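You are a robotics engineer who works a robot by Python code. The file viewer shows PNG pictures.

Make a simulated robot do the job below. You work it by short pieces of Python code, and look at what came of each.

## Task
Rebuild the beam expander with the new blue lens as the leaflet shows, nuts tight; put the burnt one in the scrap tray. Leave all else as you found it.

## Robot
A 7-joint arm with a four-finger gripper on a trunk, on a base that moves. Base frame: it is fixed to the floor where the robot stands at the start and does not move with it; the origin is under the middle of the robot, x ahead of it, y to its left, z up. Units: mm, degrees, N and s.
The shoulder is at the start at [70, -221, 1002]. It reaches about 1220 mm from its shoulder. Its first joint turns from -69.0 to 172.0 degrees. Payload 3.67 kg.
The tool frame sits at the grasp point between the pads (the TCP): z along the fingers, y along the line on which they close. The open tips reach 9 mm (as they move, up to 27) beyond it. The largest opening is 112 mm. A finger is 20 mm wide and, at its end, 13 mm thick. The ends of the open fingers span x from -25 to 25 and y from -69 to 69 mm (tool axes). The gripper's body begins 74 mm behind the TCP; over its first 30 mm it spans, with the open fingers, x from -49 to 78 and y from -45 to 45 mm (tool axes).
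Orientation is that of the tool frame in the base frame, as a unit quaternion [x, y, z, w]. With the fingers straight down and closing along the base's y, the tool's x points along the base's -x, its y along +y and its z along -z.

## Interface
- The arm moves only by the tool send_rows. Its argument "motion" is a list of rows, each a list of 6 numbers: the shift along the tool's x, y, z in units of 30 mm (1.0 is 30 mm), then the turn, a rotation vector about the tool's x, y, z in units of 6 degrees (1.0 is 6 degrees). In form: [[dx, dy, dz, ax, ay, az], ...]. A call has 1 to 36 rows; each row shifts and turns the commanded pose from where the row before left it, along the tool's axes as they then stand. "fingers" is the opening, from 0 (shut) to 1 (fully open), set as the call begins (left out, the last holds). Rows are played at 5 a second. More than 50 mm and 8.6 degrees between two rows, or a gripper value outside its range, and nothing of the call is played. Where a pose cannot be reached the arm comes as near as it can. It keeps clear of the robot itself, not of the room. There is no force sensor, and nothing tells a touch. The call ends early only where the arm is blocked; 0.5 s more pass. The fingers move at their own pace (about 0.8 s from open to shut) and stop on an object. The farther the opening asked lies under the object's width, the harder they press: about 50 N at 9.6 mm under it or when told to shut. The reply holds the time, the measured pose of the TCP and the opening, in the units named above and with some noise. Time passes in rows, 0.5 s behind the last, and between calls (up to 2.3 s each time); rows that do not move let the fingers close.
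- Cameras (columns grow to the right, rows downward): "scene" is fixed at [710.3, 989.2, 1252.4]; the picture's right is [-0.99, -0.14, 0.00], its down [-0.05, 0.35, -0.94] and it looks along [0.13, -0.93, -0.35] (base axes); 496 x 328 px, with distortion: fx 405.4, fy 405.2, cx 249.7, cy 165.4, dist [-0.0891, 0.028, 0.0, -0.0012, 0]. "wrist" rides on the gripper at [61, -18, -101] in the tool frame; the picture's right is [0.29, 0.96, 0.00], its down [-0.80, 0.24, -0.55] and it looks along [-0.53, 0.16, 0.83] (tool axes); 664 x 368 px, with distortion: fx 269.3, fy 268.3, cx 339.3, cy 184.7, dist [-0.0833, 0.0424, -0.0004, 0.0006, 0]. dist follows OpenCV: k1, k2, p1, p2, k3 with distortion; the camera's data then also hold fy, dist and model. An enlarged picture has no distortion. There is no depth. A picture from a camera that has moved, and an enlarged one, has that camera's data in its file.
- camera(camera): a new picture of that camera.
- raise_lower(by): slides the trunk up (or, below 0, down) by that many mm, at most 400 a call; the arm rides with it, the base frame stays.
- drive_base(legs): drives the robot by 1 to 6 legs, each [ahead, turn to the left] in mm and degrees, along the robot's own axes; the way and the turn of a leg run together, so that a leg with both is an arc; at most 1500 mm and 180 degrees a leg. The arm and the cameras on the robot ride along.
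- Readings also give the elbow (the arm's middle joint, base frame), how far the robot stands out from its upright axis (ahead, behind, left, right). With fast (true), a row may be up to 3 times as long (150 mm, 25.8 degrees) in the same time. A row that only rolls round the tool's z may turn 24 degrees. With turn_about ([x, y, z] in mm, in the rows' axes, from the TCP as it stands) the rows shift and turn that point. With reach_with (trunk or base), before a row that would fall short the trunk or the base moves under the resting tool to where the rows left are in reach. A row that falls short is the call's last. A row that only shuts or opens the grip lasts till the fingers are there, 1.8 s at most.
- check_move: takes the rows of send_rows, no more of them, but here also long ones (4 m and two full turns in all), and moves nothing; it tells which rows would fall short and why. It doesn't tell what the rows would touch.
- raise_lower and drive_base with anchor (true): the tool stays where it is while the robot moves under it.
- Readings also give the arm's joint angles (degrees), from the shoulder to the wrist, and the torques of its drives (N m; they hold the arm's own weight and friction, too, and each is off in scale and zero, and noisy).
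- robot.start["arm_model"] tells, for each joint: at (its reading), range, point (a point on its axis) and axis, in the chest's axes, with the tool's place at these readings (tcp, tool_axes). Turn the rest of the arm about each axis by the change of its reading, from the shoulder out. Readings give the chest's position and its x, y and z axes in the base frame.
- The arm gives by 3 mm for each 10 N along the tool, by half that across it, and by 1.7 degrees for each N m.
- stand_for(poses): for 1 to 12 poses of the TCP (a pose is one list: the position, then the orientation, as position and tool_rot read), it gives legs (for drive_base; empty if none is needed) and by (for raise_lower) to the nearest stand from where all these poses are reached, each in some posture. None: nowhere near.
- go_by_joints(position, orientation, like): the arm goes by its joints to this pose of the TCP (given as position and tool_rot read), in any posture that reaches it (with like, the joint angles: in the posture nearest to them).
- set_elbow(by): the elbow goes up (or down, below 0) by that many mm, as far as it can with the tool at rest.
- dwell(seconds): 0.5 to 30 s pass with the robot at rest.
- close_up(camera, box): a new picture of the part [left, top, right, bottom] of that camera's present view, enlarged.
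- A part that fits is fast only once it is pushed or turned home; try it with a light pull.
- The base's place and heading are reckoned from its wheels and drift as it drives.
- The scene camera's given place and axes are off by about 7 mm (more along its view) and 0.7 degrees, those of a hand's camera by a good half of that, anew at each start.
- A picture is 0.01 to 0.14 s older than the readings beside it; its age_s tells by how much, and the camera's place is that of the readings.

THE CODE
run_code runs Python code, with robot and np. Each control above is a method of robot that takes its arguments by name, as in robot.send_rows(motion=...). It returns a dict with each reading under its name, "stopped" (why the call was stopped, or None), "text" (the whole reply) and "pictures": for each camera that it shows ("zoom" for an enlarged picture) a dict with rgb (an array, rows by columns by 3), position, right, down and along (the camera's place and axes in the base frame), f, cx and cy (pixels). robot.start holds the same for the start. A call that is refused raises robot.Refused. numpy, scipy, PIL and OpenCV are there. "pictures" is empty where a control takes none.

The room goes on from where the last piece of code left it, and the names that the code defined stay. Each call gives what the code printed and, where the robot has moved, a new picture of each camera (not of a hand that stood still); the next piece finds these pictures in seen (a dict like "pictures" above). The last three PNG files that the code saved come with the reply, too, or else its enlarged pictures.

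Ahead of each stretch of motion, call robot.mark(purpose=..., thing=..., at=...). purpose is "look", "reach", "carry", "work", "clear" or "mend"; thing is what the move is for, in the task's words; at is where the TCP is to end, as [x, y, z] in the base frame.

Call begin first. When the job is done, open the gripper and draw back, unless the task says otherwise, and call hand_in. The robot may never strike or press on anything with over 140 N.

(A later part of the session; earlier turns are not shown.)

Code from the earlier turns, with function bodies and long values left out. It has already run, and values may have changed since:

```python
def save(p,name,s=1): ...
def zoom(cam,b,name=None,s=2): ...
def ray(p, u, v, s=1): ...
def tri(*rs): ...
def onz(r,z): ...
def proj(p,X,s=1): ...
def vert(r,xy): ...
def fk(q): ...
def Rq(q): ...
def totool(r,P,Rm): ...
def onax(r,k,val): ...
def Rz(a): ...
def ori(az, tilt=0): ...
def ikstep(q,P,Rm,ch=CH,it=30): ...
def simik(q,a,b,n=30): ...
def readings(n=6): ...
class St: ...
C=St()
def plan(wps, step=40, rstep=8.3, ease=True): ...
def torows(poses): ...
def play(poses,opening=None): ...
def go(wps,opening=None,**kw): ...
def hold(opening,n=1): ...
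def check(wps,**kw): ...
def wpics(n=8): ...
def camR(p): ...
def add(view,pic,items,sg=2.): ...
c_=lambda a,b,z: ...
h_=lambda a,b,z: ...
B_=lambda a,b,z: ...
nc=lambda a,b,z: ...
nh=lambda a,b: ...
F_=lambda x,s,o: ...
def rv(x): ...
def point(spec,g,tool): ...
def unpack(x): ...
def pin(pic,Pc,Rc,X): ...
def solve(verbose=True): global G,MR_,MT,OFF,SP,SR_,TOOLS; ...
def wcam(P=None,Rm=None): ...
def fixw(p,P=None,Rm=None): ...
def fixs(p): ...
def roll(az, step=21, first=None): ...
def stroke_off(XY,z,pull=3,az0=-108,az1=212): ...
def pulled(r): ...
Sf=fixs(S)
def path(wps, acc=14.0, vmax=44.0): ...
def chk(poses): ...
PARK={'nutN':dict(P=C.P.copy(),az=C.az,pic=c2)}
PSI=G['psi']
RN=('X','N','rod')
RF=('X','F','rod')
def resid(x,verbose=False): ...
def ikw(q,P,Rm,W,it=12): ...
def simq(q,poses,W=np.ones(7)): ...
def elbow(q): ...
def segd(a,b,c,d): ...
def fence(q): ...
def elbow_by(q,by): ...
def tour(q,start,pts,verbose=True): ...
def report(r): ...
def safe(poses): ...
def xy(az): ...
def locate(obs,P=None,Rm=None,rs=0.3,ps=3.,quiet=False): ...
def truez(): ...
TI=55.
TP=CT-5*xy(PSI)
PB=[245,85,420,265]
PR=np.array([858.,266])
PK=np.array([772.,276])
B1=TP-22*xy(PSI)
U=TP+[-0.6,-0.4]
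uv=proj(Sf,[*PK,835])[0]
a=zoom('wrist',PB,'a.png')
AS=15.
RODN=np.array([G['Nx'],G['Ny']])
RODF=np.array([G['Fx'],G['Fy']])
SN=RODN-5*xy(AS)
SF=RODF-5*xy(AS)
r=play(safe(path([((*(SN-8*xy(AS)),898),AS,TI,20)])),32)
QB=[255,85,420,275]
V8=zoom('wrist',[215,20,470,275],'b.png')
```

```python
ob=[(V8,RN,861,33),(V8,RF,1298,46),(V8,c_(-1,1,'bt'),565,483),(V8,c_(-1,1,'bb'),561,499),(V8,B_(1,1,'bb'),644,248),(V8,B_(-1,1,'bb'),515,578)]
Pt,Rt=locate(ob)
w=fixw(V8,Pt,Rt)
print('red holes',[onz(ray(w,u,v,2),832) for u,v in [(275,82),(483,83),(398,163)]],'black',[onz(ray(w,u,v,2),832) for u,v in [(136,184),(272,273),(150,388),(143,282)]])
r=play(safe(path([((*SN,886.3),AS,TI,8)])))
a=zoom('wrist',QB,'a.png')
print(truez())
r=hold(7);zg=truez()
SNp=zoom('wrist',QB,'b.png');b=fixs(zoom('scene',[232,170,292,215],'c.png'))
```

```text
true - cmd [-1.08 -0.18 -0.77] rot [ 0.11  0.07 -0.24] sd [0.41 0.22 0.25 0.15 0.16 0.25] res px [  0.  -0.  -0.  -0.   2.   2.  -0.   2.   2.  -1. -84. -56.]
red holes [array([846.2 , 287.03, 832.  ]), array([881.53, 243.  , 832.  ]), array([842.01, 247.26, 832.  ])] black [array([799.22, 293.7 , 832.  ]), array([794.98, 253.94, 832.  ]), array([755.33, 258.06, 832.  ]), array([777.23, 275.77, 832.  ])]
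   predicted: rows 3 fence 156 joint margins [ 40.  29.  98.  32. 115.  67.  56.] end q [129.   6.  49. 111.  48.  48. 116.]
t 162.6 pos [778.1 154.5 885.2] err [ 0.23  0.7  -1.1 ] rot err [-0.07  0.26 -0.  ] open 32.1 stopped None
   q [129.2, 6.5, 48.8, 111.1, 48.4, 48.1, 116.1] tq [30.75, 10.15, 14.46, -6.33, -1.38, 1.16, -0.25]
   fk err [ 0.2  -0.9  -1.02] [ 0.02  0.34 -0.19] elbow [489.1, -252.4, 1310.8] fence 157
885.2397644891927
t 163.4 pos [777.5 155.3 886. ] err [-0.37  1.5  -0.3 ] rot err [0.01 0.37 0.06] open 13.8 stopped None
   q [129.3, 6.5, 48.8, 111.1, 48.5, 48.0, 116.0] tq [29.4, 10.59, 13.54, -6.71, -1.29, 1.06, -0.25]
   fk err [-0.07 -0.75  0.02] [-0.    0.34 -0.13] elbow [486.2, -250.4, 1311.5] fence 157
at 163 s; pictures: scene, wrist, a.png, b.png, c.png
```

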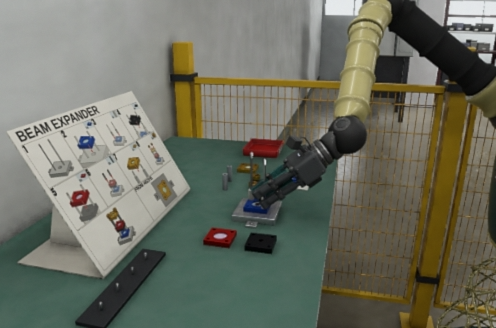

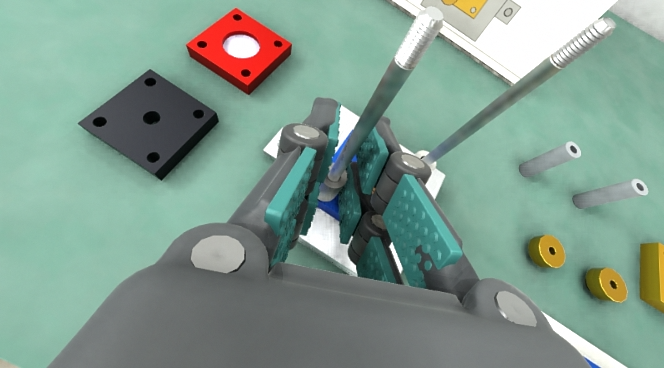

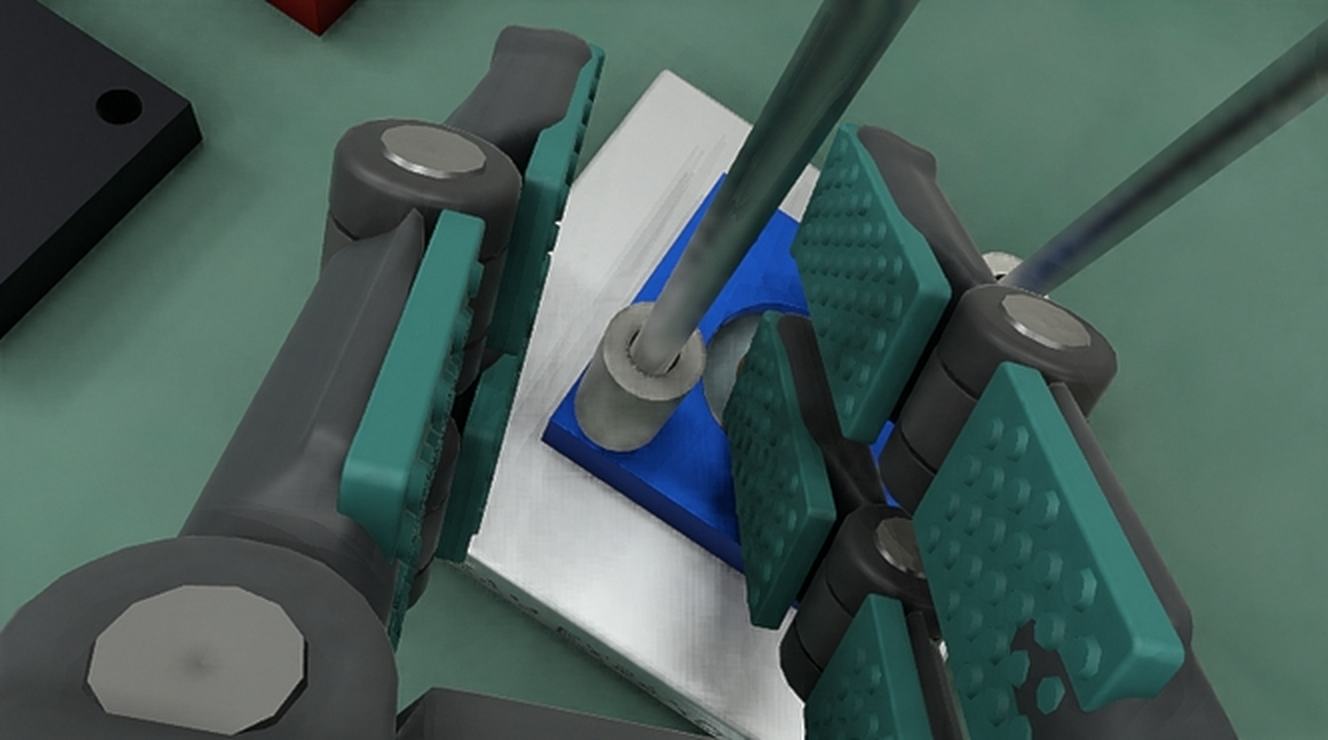

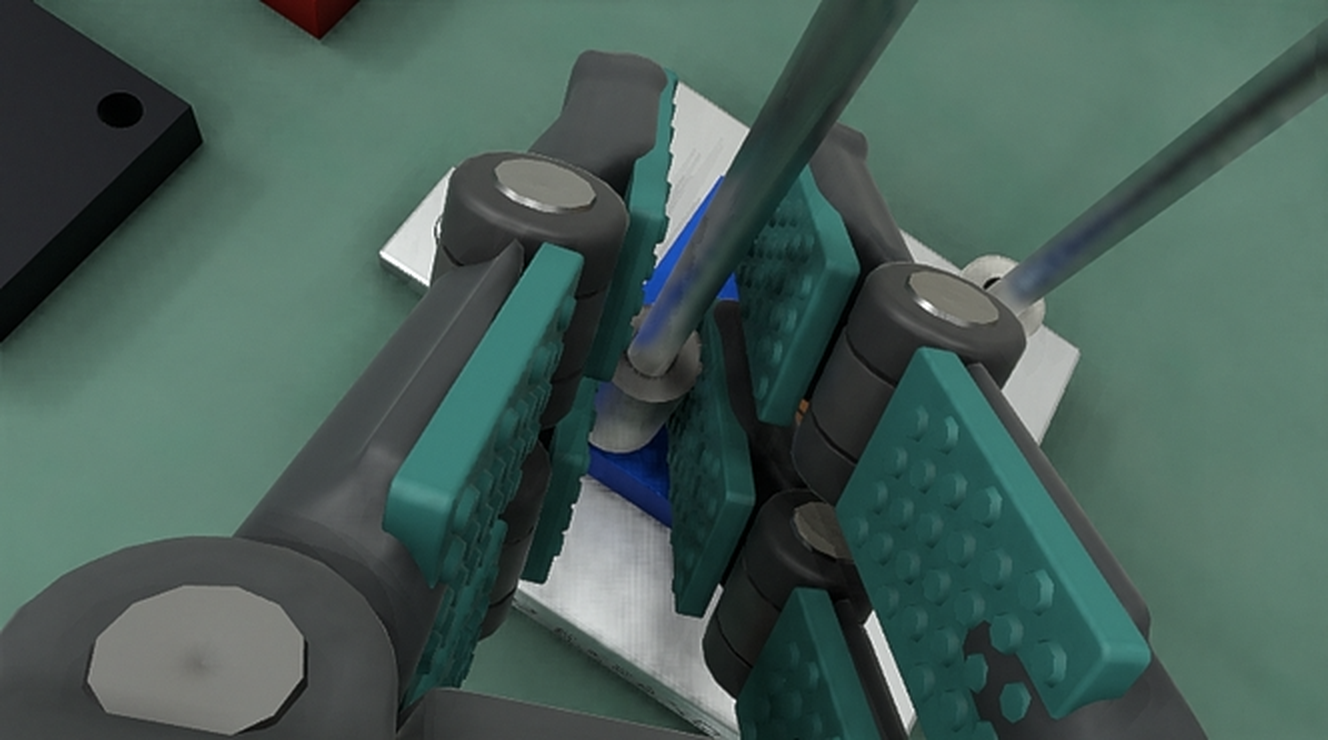

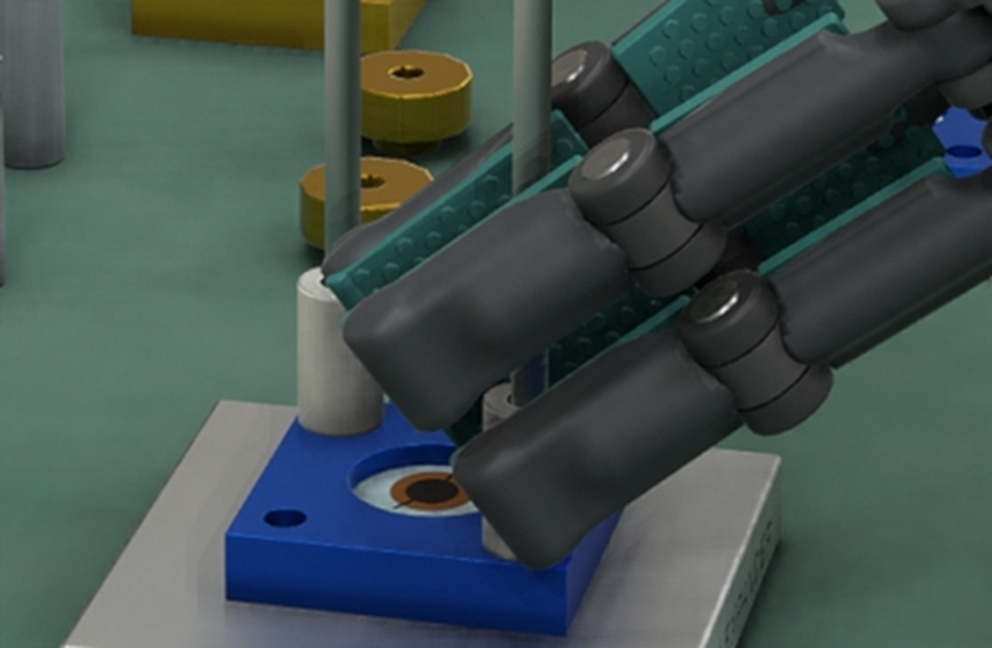

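```python
PSN=np.array([706.,48]);PSF=np.array([718.,0])
def settle(ztrue,tol=0.6):
    # if the readings show the hand still above the seat, go down by the rest
    d=truez()-ztrue
    if d>tol: play([(C.P+[0,0,-min(d+0.2,3)],C.az,C.t)])
robot.mark(purpose='carry',thing='near short spacer: park on the table',at=[*PSN,859])
U=SN+[-0.6,0]
r=play(safe(path([((*U,898),AS,TI,10),((*U,1010),AS,TI,22),((*U,1024),AS,TI,24,8),((*PSN,1018),AS,TI,44,50),((*PSN,874),AS,TI,44,5),((*PSN,859.2),AS,TI,5)])))
settle(859.0)
a=zoom('wrist',QB,'b.png');uv=proj(Sf,[*PSN,838])[0];b=fixs(zoom('scene',[uv[0]-26,uv[1]-20,uv[0]+26,uv[1]+15],'c.png'))
```

```text
predicted: rows 17 fence 106 joint margins [26. 30. 96. 17. 99. 61. 50.] end q [130.  18.  46. 127.  37.  54. 122.]
t 167.3 pos [705.4  48.9 858.7] err [-0.6  0.9 -0.5] rot err [-0.07  0.26 -0.  ] open 13.8 stopped None
   q [130.0, 17.7, 45.9, 127.1, 37.5, 54.0, 121.4] tq [27.16, 2.04, 14.37, -5.5, -1.34, 1.22, -0.31]
   fk err [-1.07 -0.45  0.19] [ 0.01  0.31 -0.06] elbow [470.8, -353.5, 1305.8] fence 122
at 167 s; pictures: scene, wrist, b.png, c.png
```

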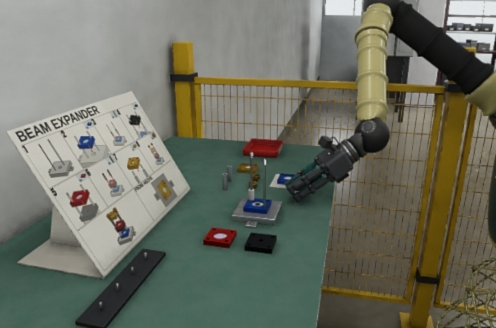

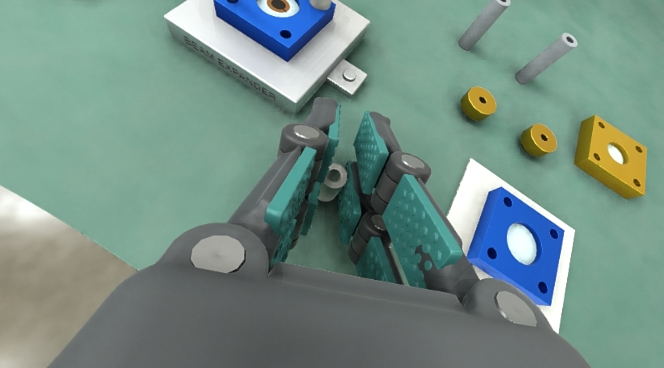

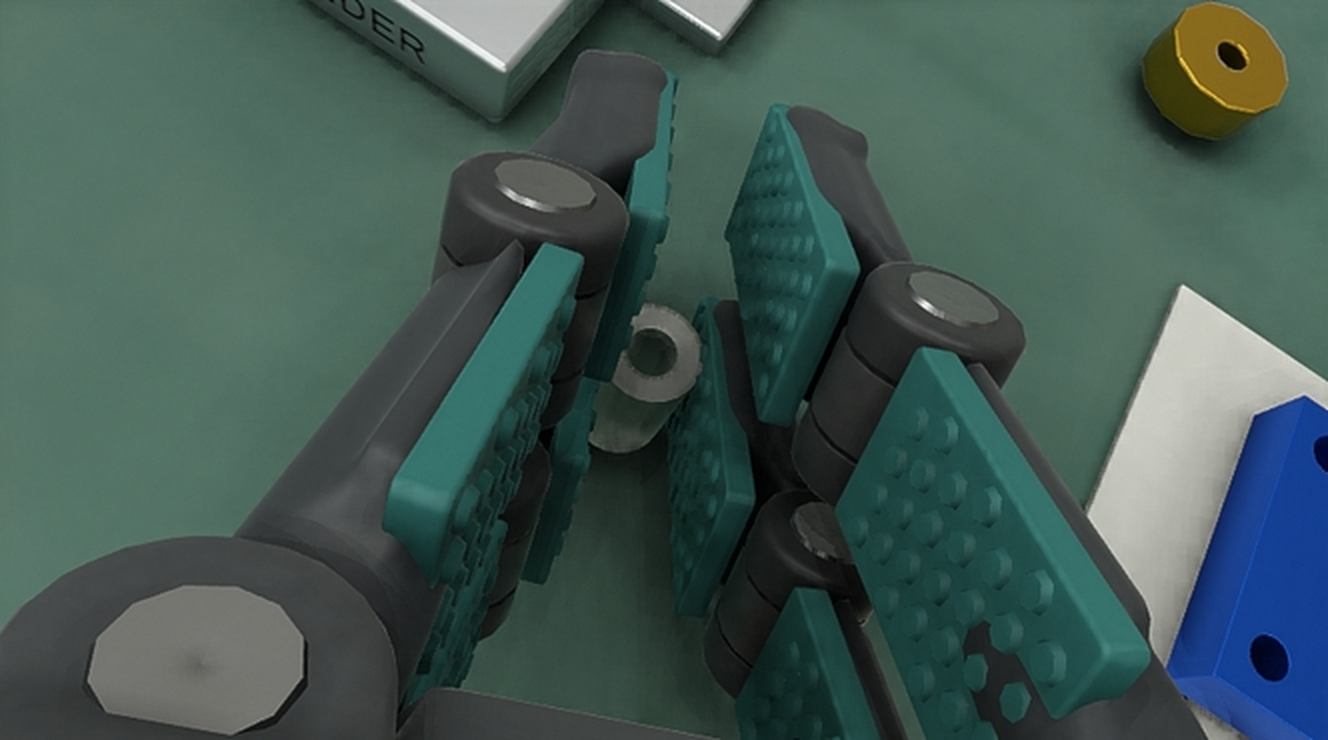

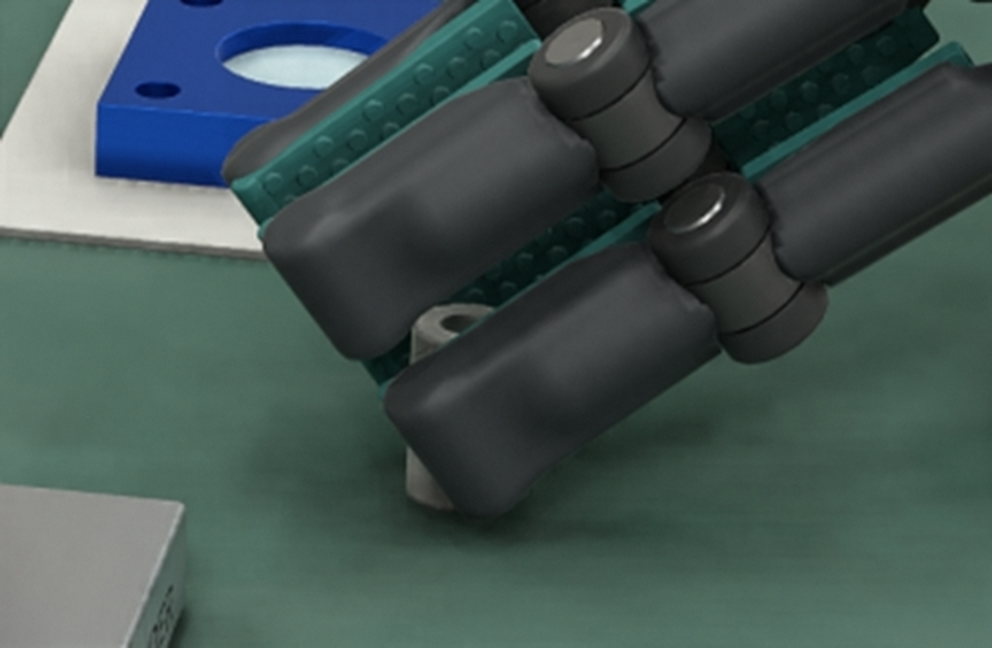

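```python
robot.mark(purpose='clear',thing='near short spacer',at=[*PSN,895])
r=hold(30)
a=zoom('wrist',QB,'a.png');PARK['shortN']=dict(P=C.P.copy(),az=C.az,pic=a)
robot.mark(purpose='reach',thing='far short spacer',at=[*SF,886])
r=play(safe(path([((*(PSN-4*xy(AS)),893),AS,TI,20,5),((*(PSN-2*xy(AS)),925),AS,TI,30,20),((*(SF-55*xy(AS)),925),AS,TI,40,15),((*(SF-8*xy(AS)),898),AS,TI,25,6),((*SF,886.3),AS,TI,8)])))
a=zoom('wrist',QB,'b.png');b=fixs(zoom('scene',[228,170,288,215],'c.png'))
```

```text
t 167.8 pos [705.6  48.9 858.4] err [-0.4  0.9 -0.8] rot err [0.01 0.37 0.06] open 29.3 stopped None
   q [130.0, 17.7, 45.9, 127.1, 37.5, 54.0, 121.5] tq [28.07, 3.4, 13.73, -4.82, -1.27, 1.12, -0.2]
   fk err [-0.98 -0.44  0.11] [ 0.09  0.34 -0.12] elbow [470.8, -353.5, 1305.8] fence 122
   predicted: rows 10 fence 116 joint margins [ 34.  34.  99.  17. 116.  61.  51.] end q [128.  11.  47. 110.  46.  45. 113.]
t 170.3 pos [812.7 109.9 886.9] err [-0.58  0.34  0.6 ] rot err [0.01 0.37 0.06] open 29.3 stopped None
   q [128.6, 10.7, 46.6, 109.8, 46.8, 44.6, 112.9] tq [30.67, 7.36, 14.4, -6.41, -1.3, 0.99, -0.27]
   fk err [-0.7   0.65  0.8 ] [ 0.02  0.4  -0.18] elbow [488.2, -292.4, 1303.6] fence 146
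at 170 s; pictures: scene, wrist, a.png, b.png, c.png
```

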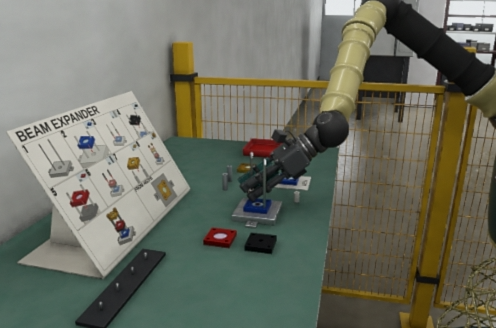

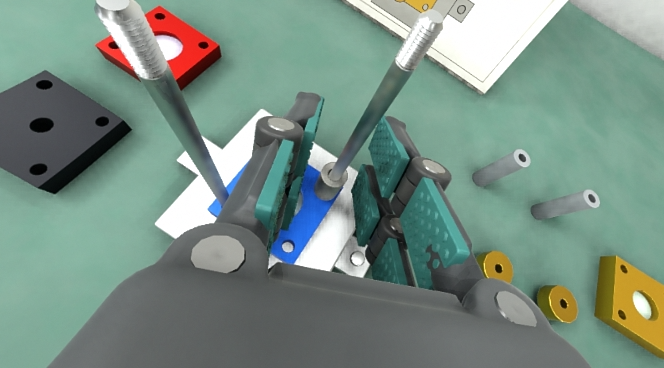

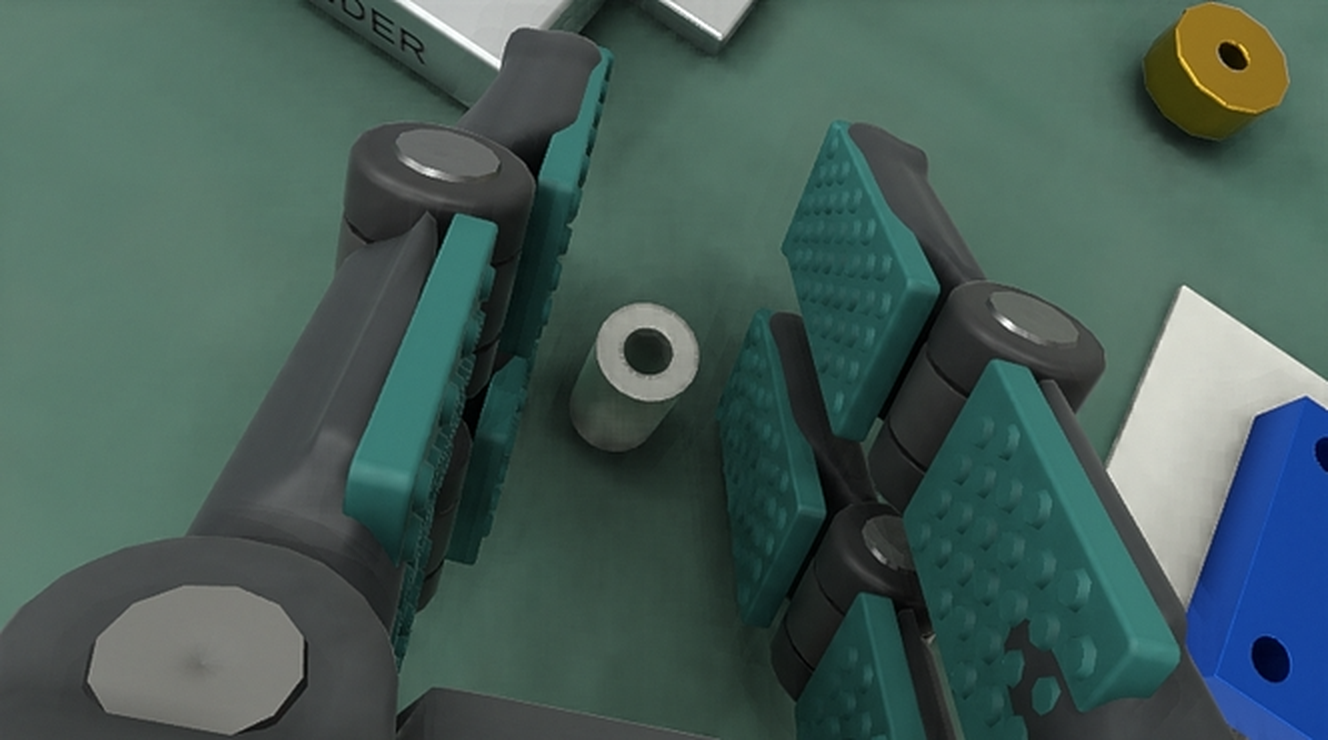

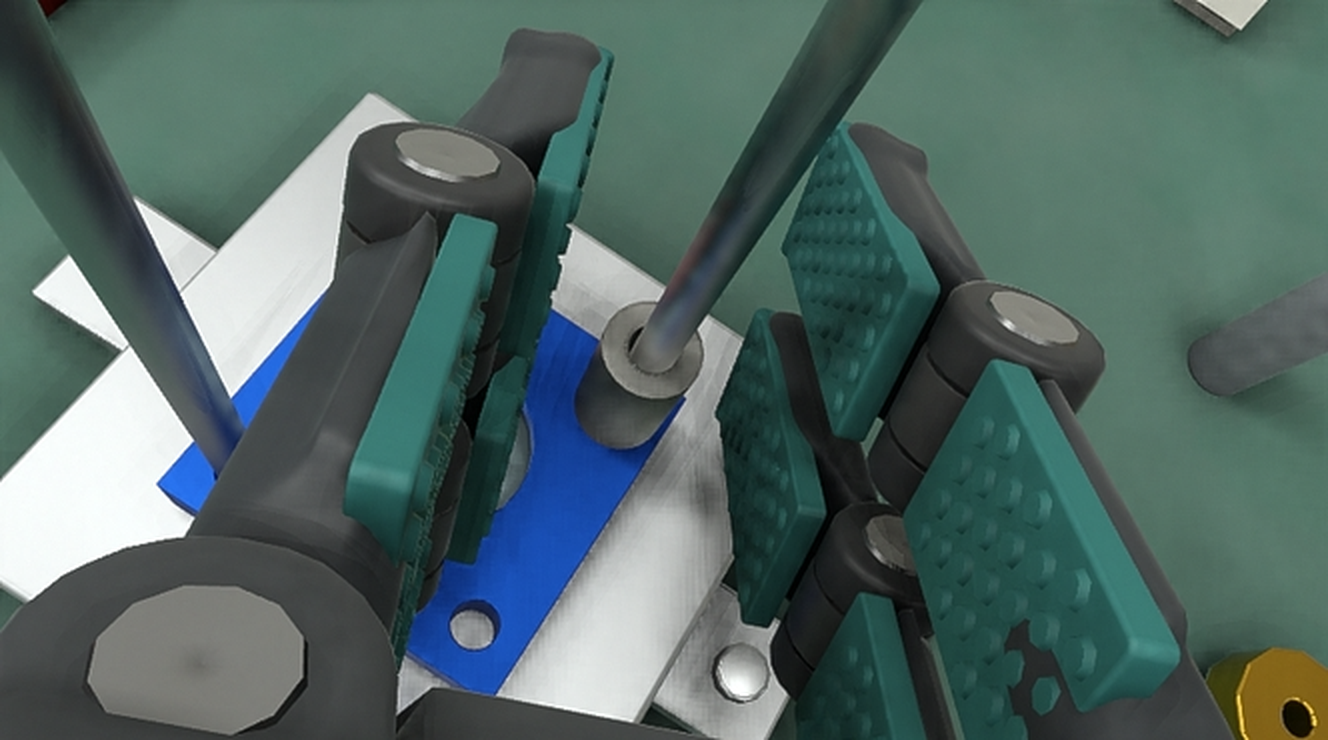

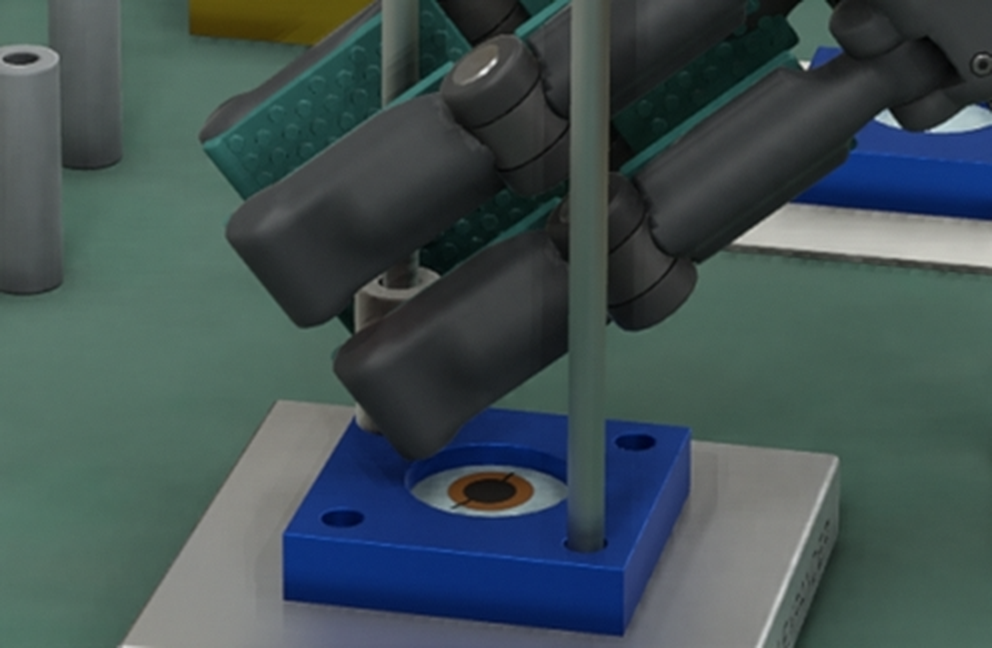

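```python
r=hold(7);zg=truez()
SFp=zoom('wrist',QB,'a.png')
assert 12<r['opening']<16
robot.mark(purpose='carry',thing='far short spacer: park on the table',at=[*PSF,859.6])
U=SF+[-0.6,-0.2]
r=play(safe(path([((*U,898),AS,TI,10),((*U,1010),AS,TI,22),((*U,1024),AS,TI,24,8),((*PSF,1018),AS,TI,44,60),((*PSF,874),AS,TI,44,5),((*PSF,859.6),AS,TI,5)])))
settle(859.7)
print(zg,truez())
a=zoom('wrist',QB,'b.png');uv=proj(Sf,[*PSF,838])[0];b=fixs(zoom('scene',[uv[0]-26,uv[1]-20,uv[0]+26,uv[1]+15],'c.png'))
```

```text
t 170.8 pos [812.6 109.7 888.2] err [-0.68  0.14  1.9 ] rot err [0.01 0.37 0.06] open 13.6 stopped None
   q [128.6, 10.7, 46.7, 109.9, 46.7, 44.7, 112.9] tq [31.21, 7.45, 14.13, -7.64, -1.12, 1.01, -0.21]
   fk err [-1.41  1.52  0.94] [-0.    0.34 -0.06] elbow [488.2, -292.4, 1303.6] fence 146
   predicted: rows 18 fence 84 joint margins [ 25.  34. 100.  16.  99.  63.  53.] end q [130.  23.  43. 128.  34.  52. 119.]
t 174.7 pos [716.8  -0.7 860.7] err [-1.2 -0.7  1.1] rot err [0.01 0.37 0.06] open 13.6 stopped None
   q [130.3, 23.7, 43.7, 128.2, 35.1, 51.8, 118.0] tq [28.16, -0.85, 14.29, -4.22, -1.23, 1.02, -0.28]
   fk err [-1.    0.35  1.06] [-0.05  0.38 -0.07] elbow [460.4, -410.1, 1293.8] fence 99
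t 175.2 pos [717.8   0.9 860.4] err [-0.2   0.9   1.98] rot err [0.01 0.37 0.06] open 13.6 stopped None
   q [130.2, 23.7, 43.8, 128.1, 35.0, 51.9, 118.1] tq [27.08, -0.28, 14.81, -4.7, -1.32, 1.03, -0.31]
   fk err [-0.07  1.    2.66] [ 0.07  0.26 -0.15] elbow [456.4, -407.4, 1295.0] fence 99
887.7197250632937 860.7404378114247
at 175 s; pictures: scene, wrist, a.png, b.png, c.png
```

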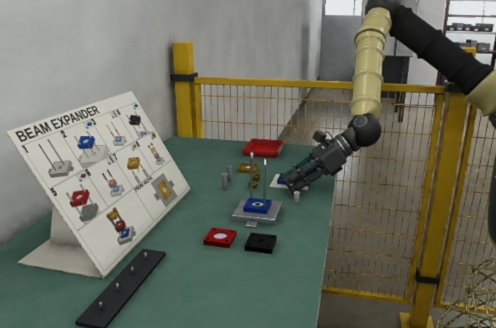

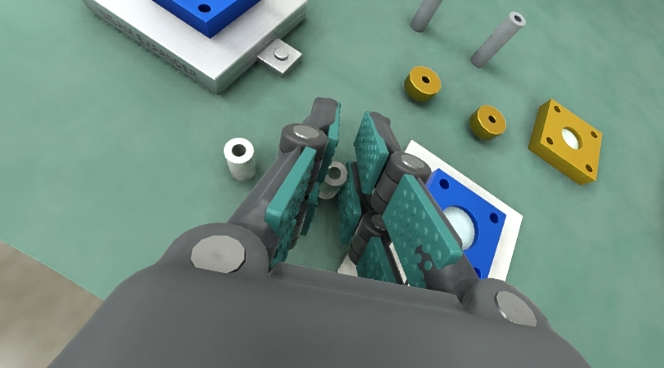

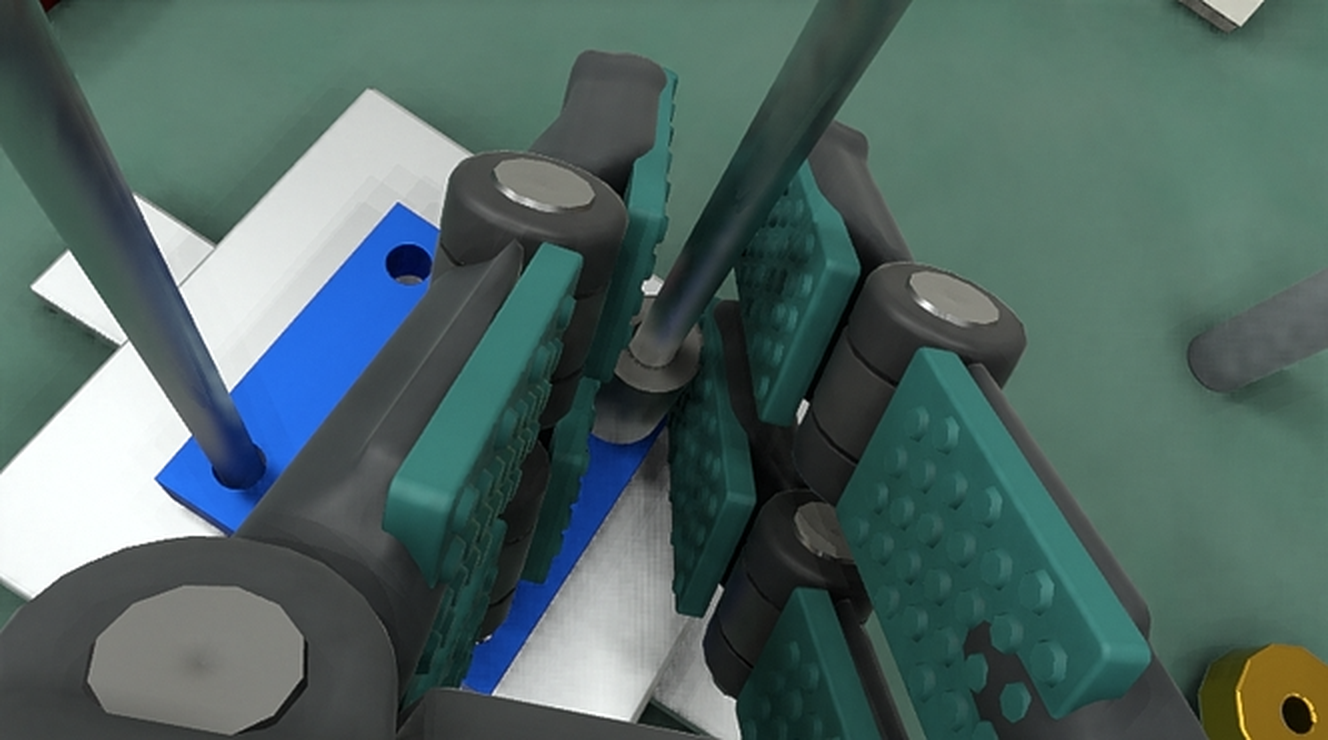

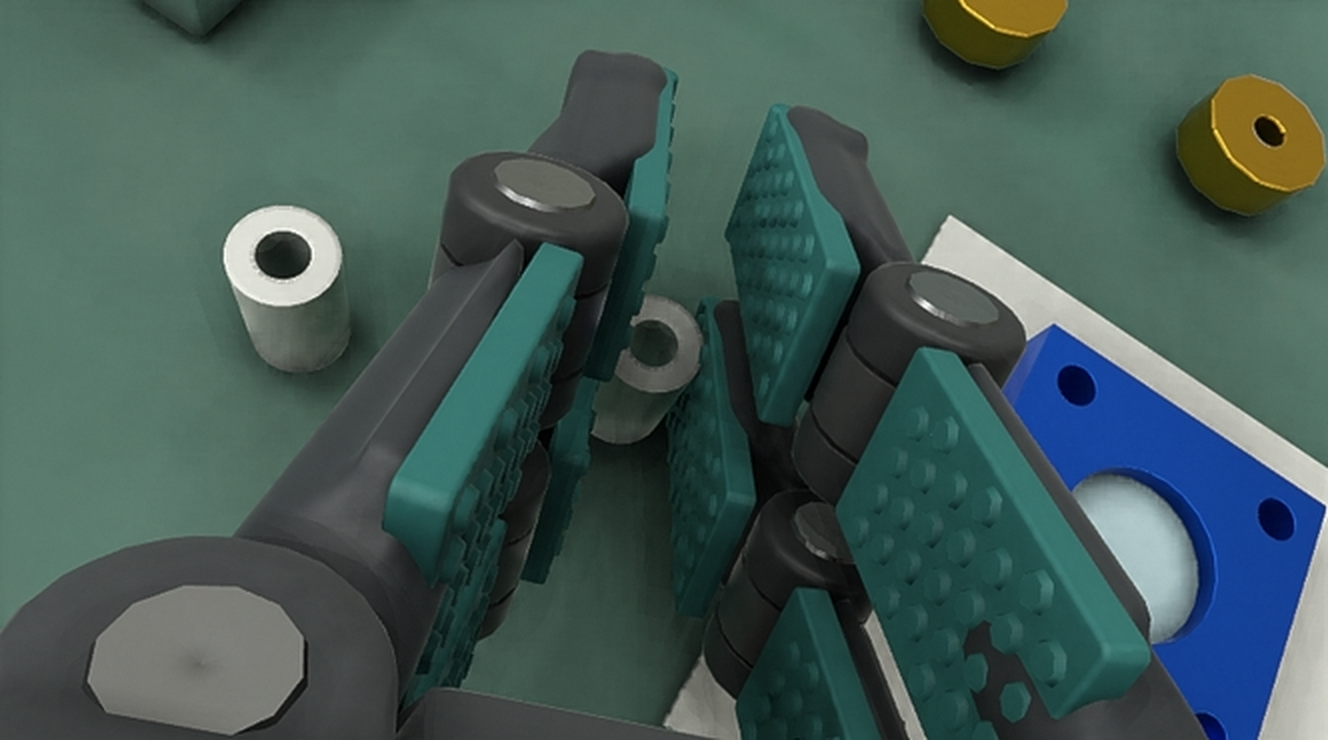

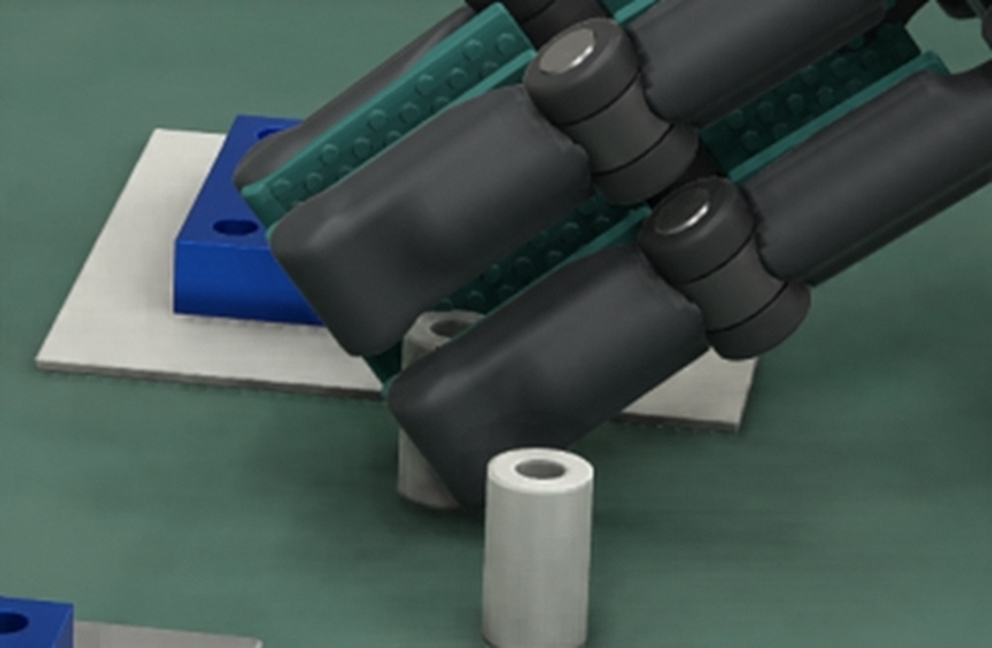

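```python
robot.mark(purpose='clear',thing='far short spacer',at=[*PSF,895])
r=play([(np.array([*PSF,859.4]),AS,TI)],30)
a=zoom('wrist',QB,'a.png');PARK['shortF']=dict(P=C.P.copy(),az=C.az,pic=a)
robot.mark(purpose='reach',thing='burnt blue lens',at=[*TP,872.6])
r=play(safe(path([((*(PSF-4*xy(AS)),893),AS,TI,20,5),((712,10,925),12,TI,30,15),((*(TP-85*xy(PSI)),925),PSI,TI,44,20)])))
r=play(safe(path([((*(TP-10*xy(PSI)),888),PSI,TI,25,6),((*TP,872.8),PSI,TI,8)])),72)
B0=zoom('wrist',PB,'b.png');b=fixs(zoom('scene',[232,180,292,225],'c.png'))
q=np.array(C.last['joint angles'])
for az,tt in [(PSI,55),(-30,55),(-50,55),(-70,55)]:
    print('az',az);tour(q,((*TP,873),PSI,55),[((*TP,1020),PSI,55),((832,-355,930),az,tt),((832,-355,860),az,tt),((731,-81,900),PSI,55)])
```

```text
t 175.7 pos [716.4   0.9 860.3] err [-1.6  0.9  0.9] rot err [ 0.07  0.38 -0.04] open 29.7 stopped None
   q [130.2, 23.7, 43.8, 128.2, 35.0, 51.9, 118.1] tq [27.32, -0.71, 14.12, -4.15, -1.34, 1.1, -0.21]
   fk err [-1.15  1.15  1.37] [ 0.05  0.31 -0.07] elbow [457.1, -409.3, 1298.7] fence 99
   predicted: rows 9 fence 94 joint margins [33. 25. 93. 15. 98. 47. 47.] end q [134.   2.  54. 115.  66.  68. 125.]
t 177.8 pos [709.8 142.9 926.1] err [-1.12  0.07  1.1 ] rot err [0.01 0.28 0.07] open 29.7 stopped None
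   q [134.6, 1.9, 54.2, 114.9, 66.2, 67.3, 125.1] tq [27.13, 15.84, 12.12, -6.69, -1.45, 1.25, -0.28]
   fk err [-1.68  0.17  1.45] [0.   0.29 0.05] elbow [457.3, -209.4, 1355.1] fence 168
   predicted: rows 7 fence 168 joint margins [36. 24. 93. 30. 99. 48. 47.] end q [128.   1.  49. 106.  60.  63. 123.]
t 179.7 pos [795.1 133.8 871.7] err [-0.31  0.26 -1.1 ] rot err [0.01 0.28 0.07] open 72.3 stopped None
   q [127.4, 1.4, 49.3, 105.9, 60.5, 62.8, 122.4] tq [31.46, 13.69, 13.82, -6.94, -1.54, 1.19, -0.27]
   fk err [-0.46  0.96  0.92] [-0.02  0.29  0.14] elbow [501.6, -203.9, 1300.7] fence 168
az -6.27542954151286
((np.float64(795.4104808534422), np.float64(133.54041984291925), 1020), np.float64(-6.27542954151286), 55) [137.   5.  55. 103.  73.  63. 109.] [ 443. -240. 1365.] fence 160
((832, -355, 930), np.float64(-6.27542954151286), 55) [143.  49.  27. 116.  47.  42.  94.] [ 310. -603. 1265.] fence -39
((832, -355, 860), np.float64(-6.27542954151286), 55) [135.  50.  29. 116.  37.  44. 100.] [ 337. -611. 1225.] fence -39
((731, -81, 900), np.float64(-6.27542954151286), 55) [132.  28.  46. 128.  48.  66. 119.] [ 437. -440. 1302.] fence -24
az -30
((np.float64(795.4104808534422), np.float64(133.54041984291925), 1020), np.float64(-6.27542954151286), 55) [137.   5.  55. 103.  73.  63. 109.] [ 443. -240. 1365.] fence 160
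((832, -355, 930), -30, 55) [140.  39.  29. 114.  55.  61. 112.] [ 360. -533. 1303.] fence 14
((832, -355, 860), -30, 55) [134.  38.  28. 114.  48.  61. 118.] [ 392. -532. 1270.] fence 14
((731, -81, 900), np.float64(-6.27542954151286), 55) [135.  25.  42. 128.  49.  63. 122.] [ 428. -417. 1327.] fence 28
az -50
((np.float64(795.4104808534422), np.float64(133.54041984291925), 1020), np.float64(-6.27542954151286), 55) [137.   5.  55. 103.  73.  63. 109.] [ 443. -240. 1365.] fence 160
((832, -355, 930), -50, 55) [138.  30.  29. 108.  67.  73. 122.] [ 401. -470. 1319.] fence 57
((832, -355, 860), -50, 55) [132.  30.  28. 108.  63.  72. 128.] [ 433. -464. 1287.] fence 57
((731, -81, 900), np.float64(-6.27542954151286), 55) [137.  23.  40. 128.  49.  61. 124.] [ 422. -402. 1342.] fence 69
az -70
((np.float64(795.4104808534422), np.float64(133.54041984291925), 1020), np.float64(-6.27542954151286), 55) [137.   5.  55. 103.  73.  63. 109.] [ 443. -240. 1365.] fence 160
((832, -355, 930), -70, 55) [134.  24.  30.  99.  81.  83. 129.] [ 438. -418. 1315.] fence 90
((832, -355, 860), -70, 55) [129.  23.  29. 100.  78.  81. 134.] [ 466. -413. 1282.] fence 90
((731, -81, 900), np.float64(-6.27542954151286), 55) [138.  22.  39. 128.  49.  60. 125.] [ 419. -393. 1350.] fence 97
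at 180 s; pictures: scene, wrist, a.png, b.png, c.png
```

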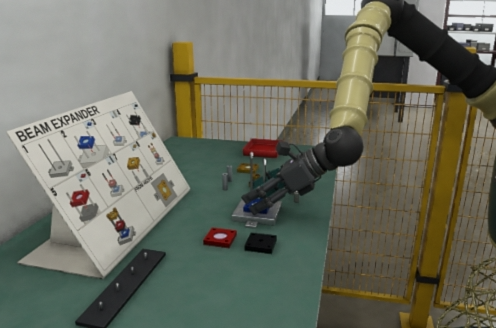

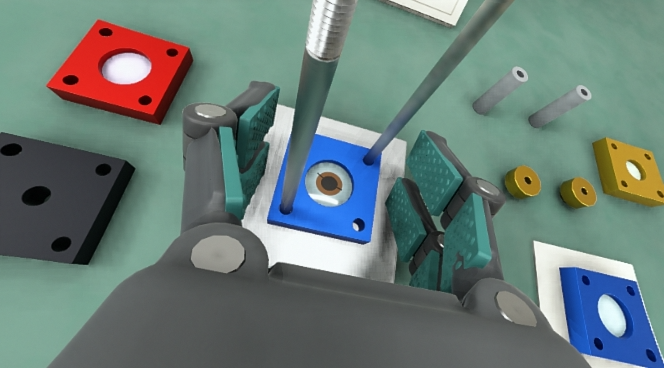

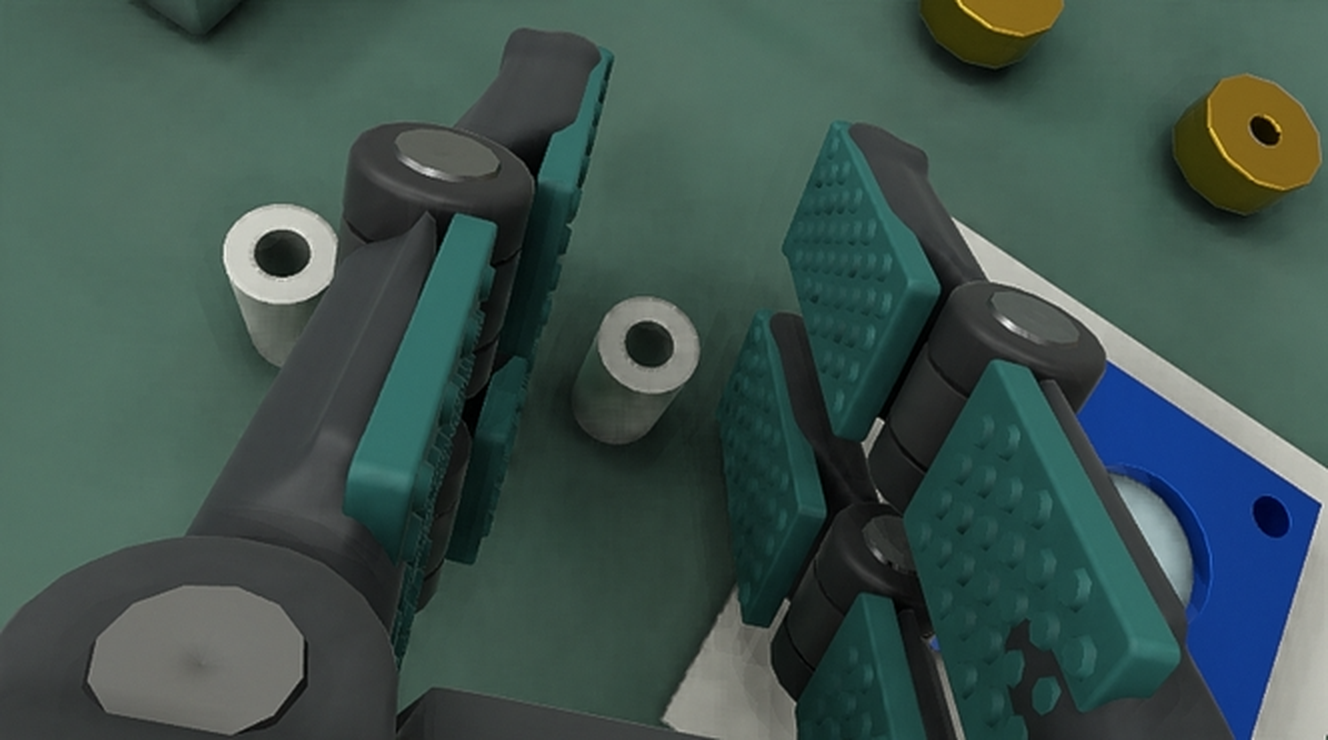

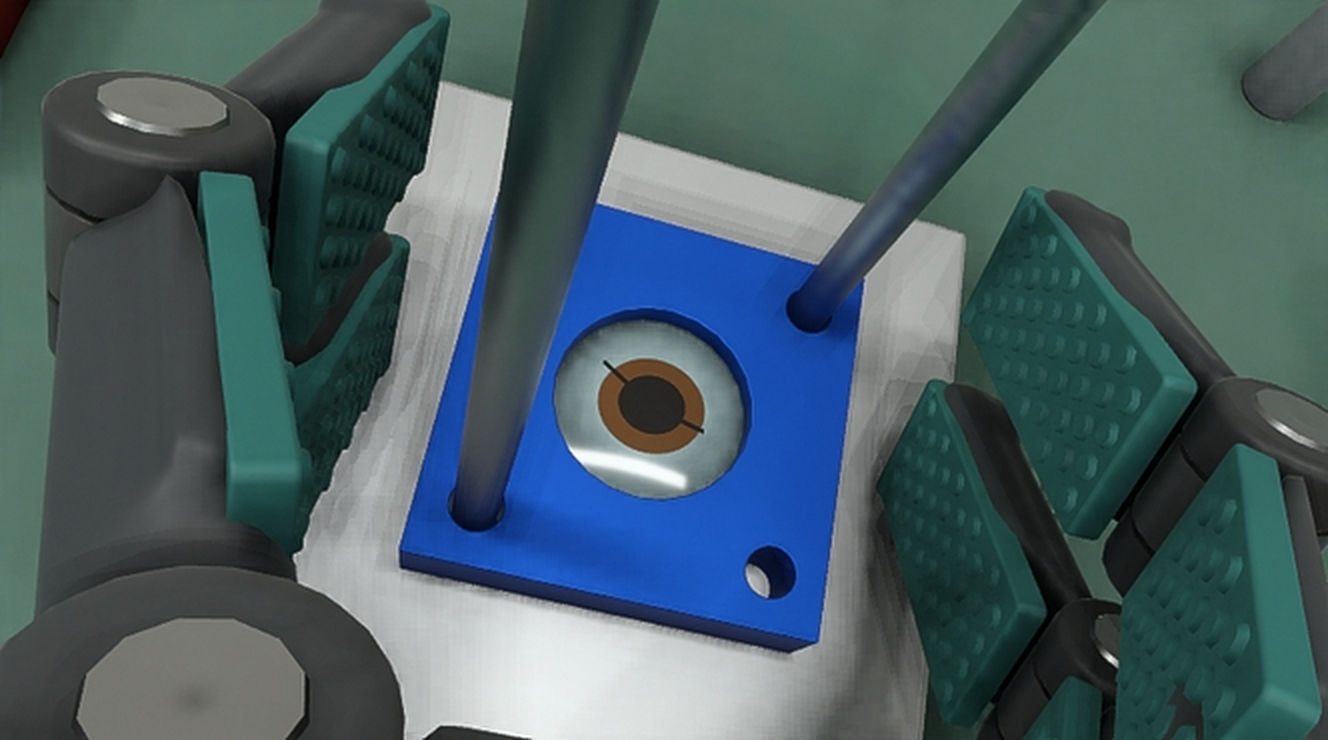

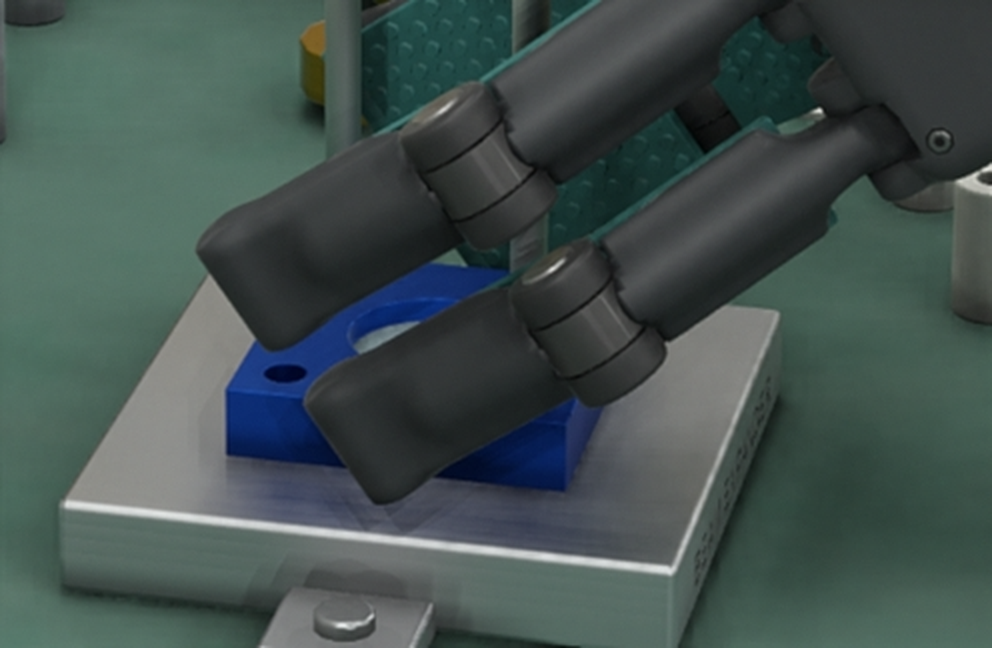

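```python
r=hold(46);zg=truez()
B1p=zoom('wrist',PB,'a.png')
assert 54<r['opening']<58
TR=np.array([833.,-364]);AT=-70.
robot.mark(purpose='carry',thing='burnt blue lens: to the scrap tray',at=[*TR,861])
U=TP+[-0.4,-0.2]
r=play(safe(path([((*U,885),PSI,TI,9),((*U,1008),PSI,TI,22),((*U,1026),PSI,TI,24,10),((*TR,1005),AT,TI,44,90),((*TR,895),AT,TI,40)])))
print(zg)
a=fixw(zoom('wrist',[120,20,560,330],'b.png'));uv=proj(Sf,[*TR,838])[0];b=fixs(zoom('scene',[uv[0]-34,uv[1]-26,uv[0]+34,uv[1]+18],'c.png'))
```

```text
t 180.3 pos [795.3 133.8 871.6] err [-0.11  0.26 -1.2 ] rot err [0.01 0.28 0.07] open 56.0 stopped None
   q [127.4, 1.4, 49.3, 105.8, 60.5, 62.8, 122.4] tq [30.51, 13.07, 13.0, -6.69, -1.47, 1.32, -0.28]
   fk err [0.47 0.96 1.43] [0.02 0.23 0.08] elbow [496.4, -205.4, 1296.1] fence 168
   predicted: rows 24 fence 85 joint margins [30. 24. 93. 37. 82. 31. 41.] end q [132.  24.  29. 100.  79.  82. 131.]
t 185.6 pos [ 831.  -362.6  894.8] err [-2.   1.4 -0.2] rot err [0.07 0.2  0.1 ] open 56.0 stopped None
   q [132.2, 24.2, 28.2, 99.9, 79.6, 81.6, 131.3] tq [32.88, -7.17, 12.62, -7.67, -1.38, 1.42, -0.35]
   fk err [-2.    0.75 -0.57] [0.09 0.22 0.05] elbow [448.4, -419.4, 1300.3] fence 92
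872.9167588675143
at 186 s; pictures: scene, wrist, a.png, b.png, c.png
```

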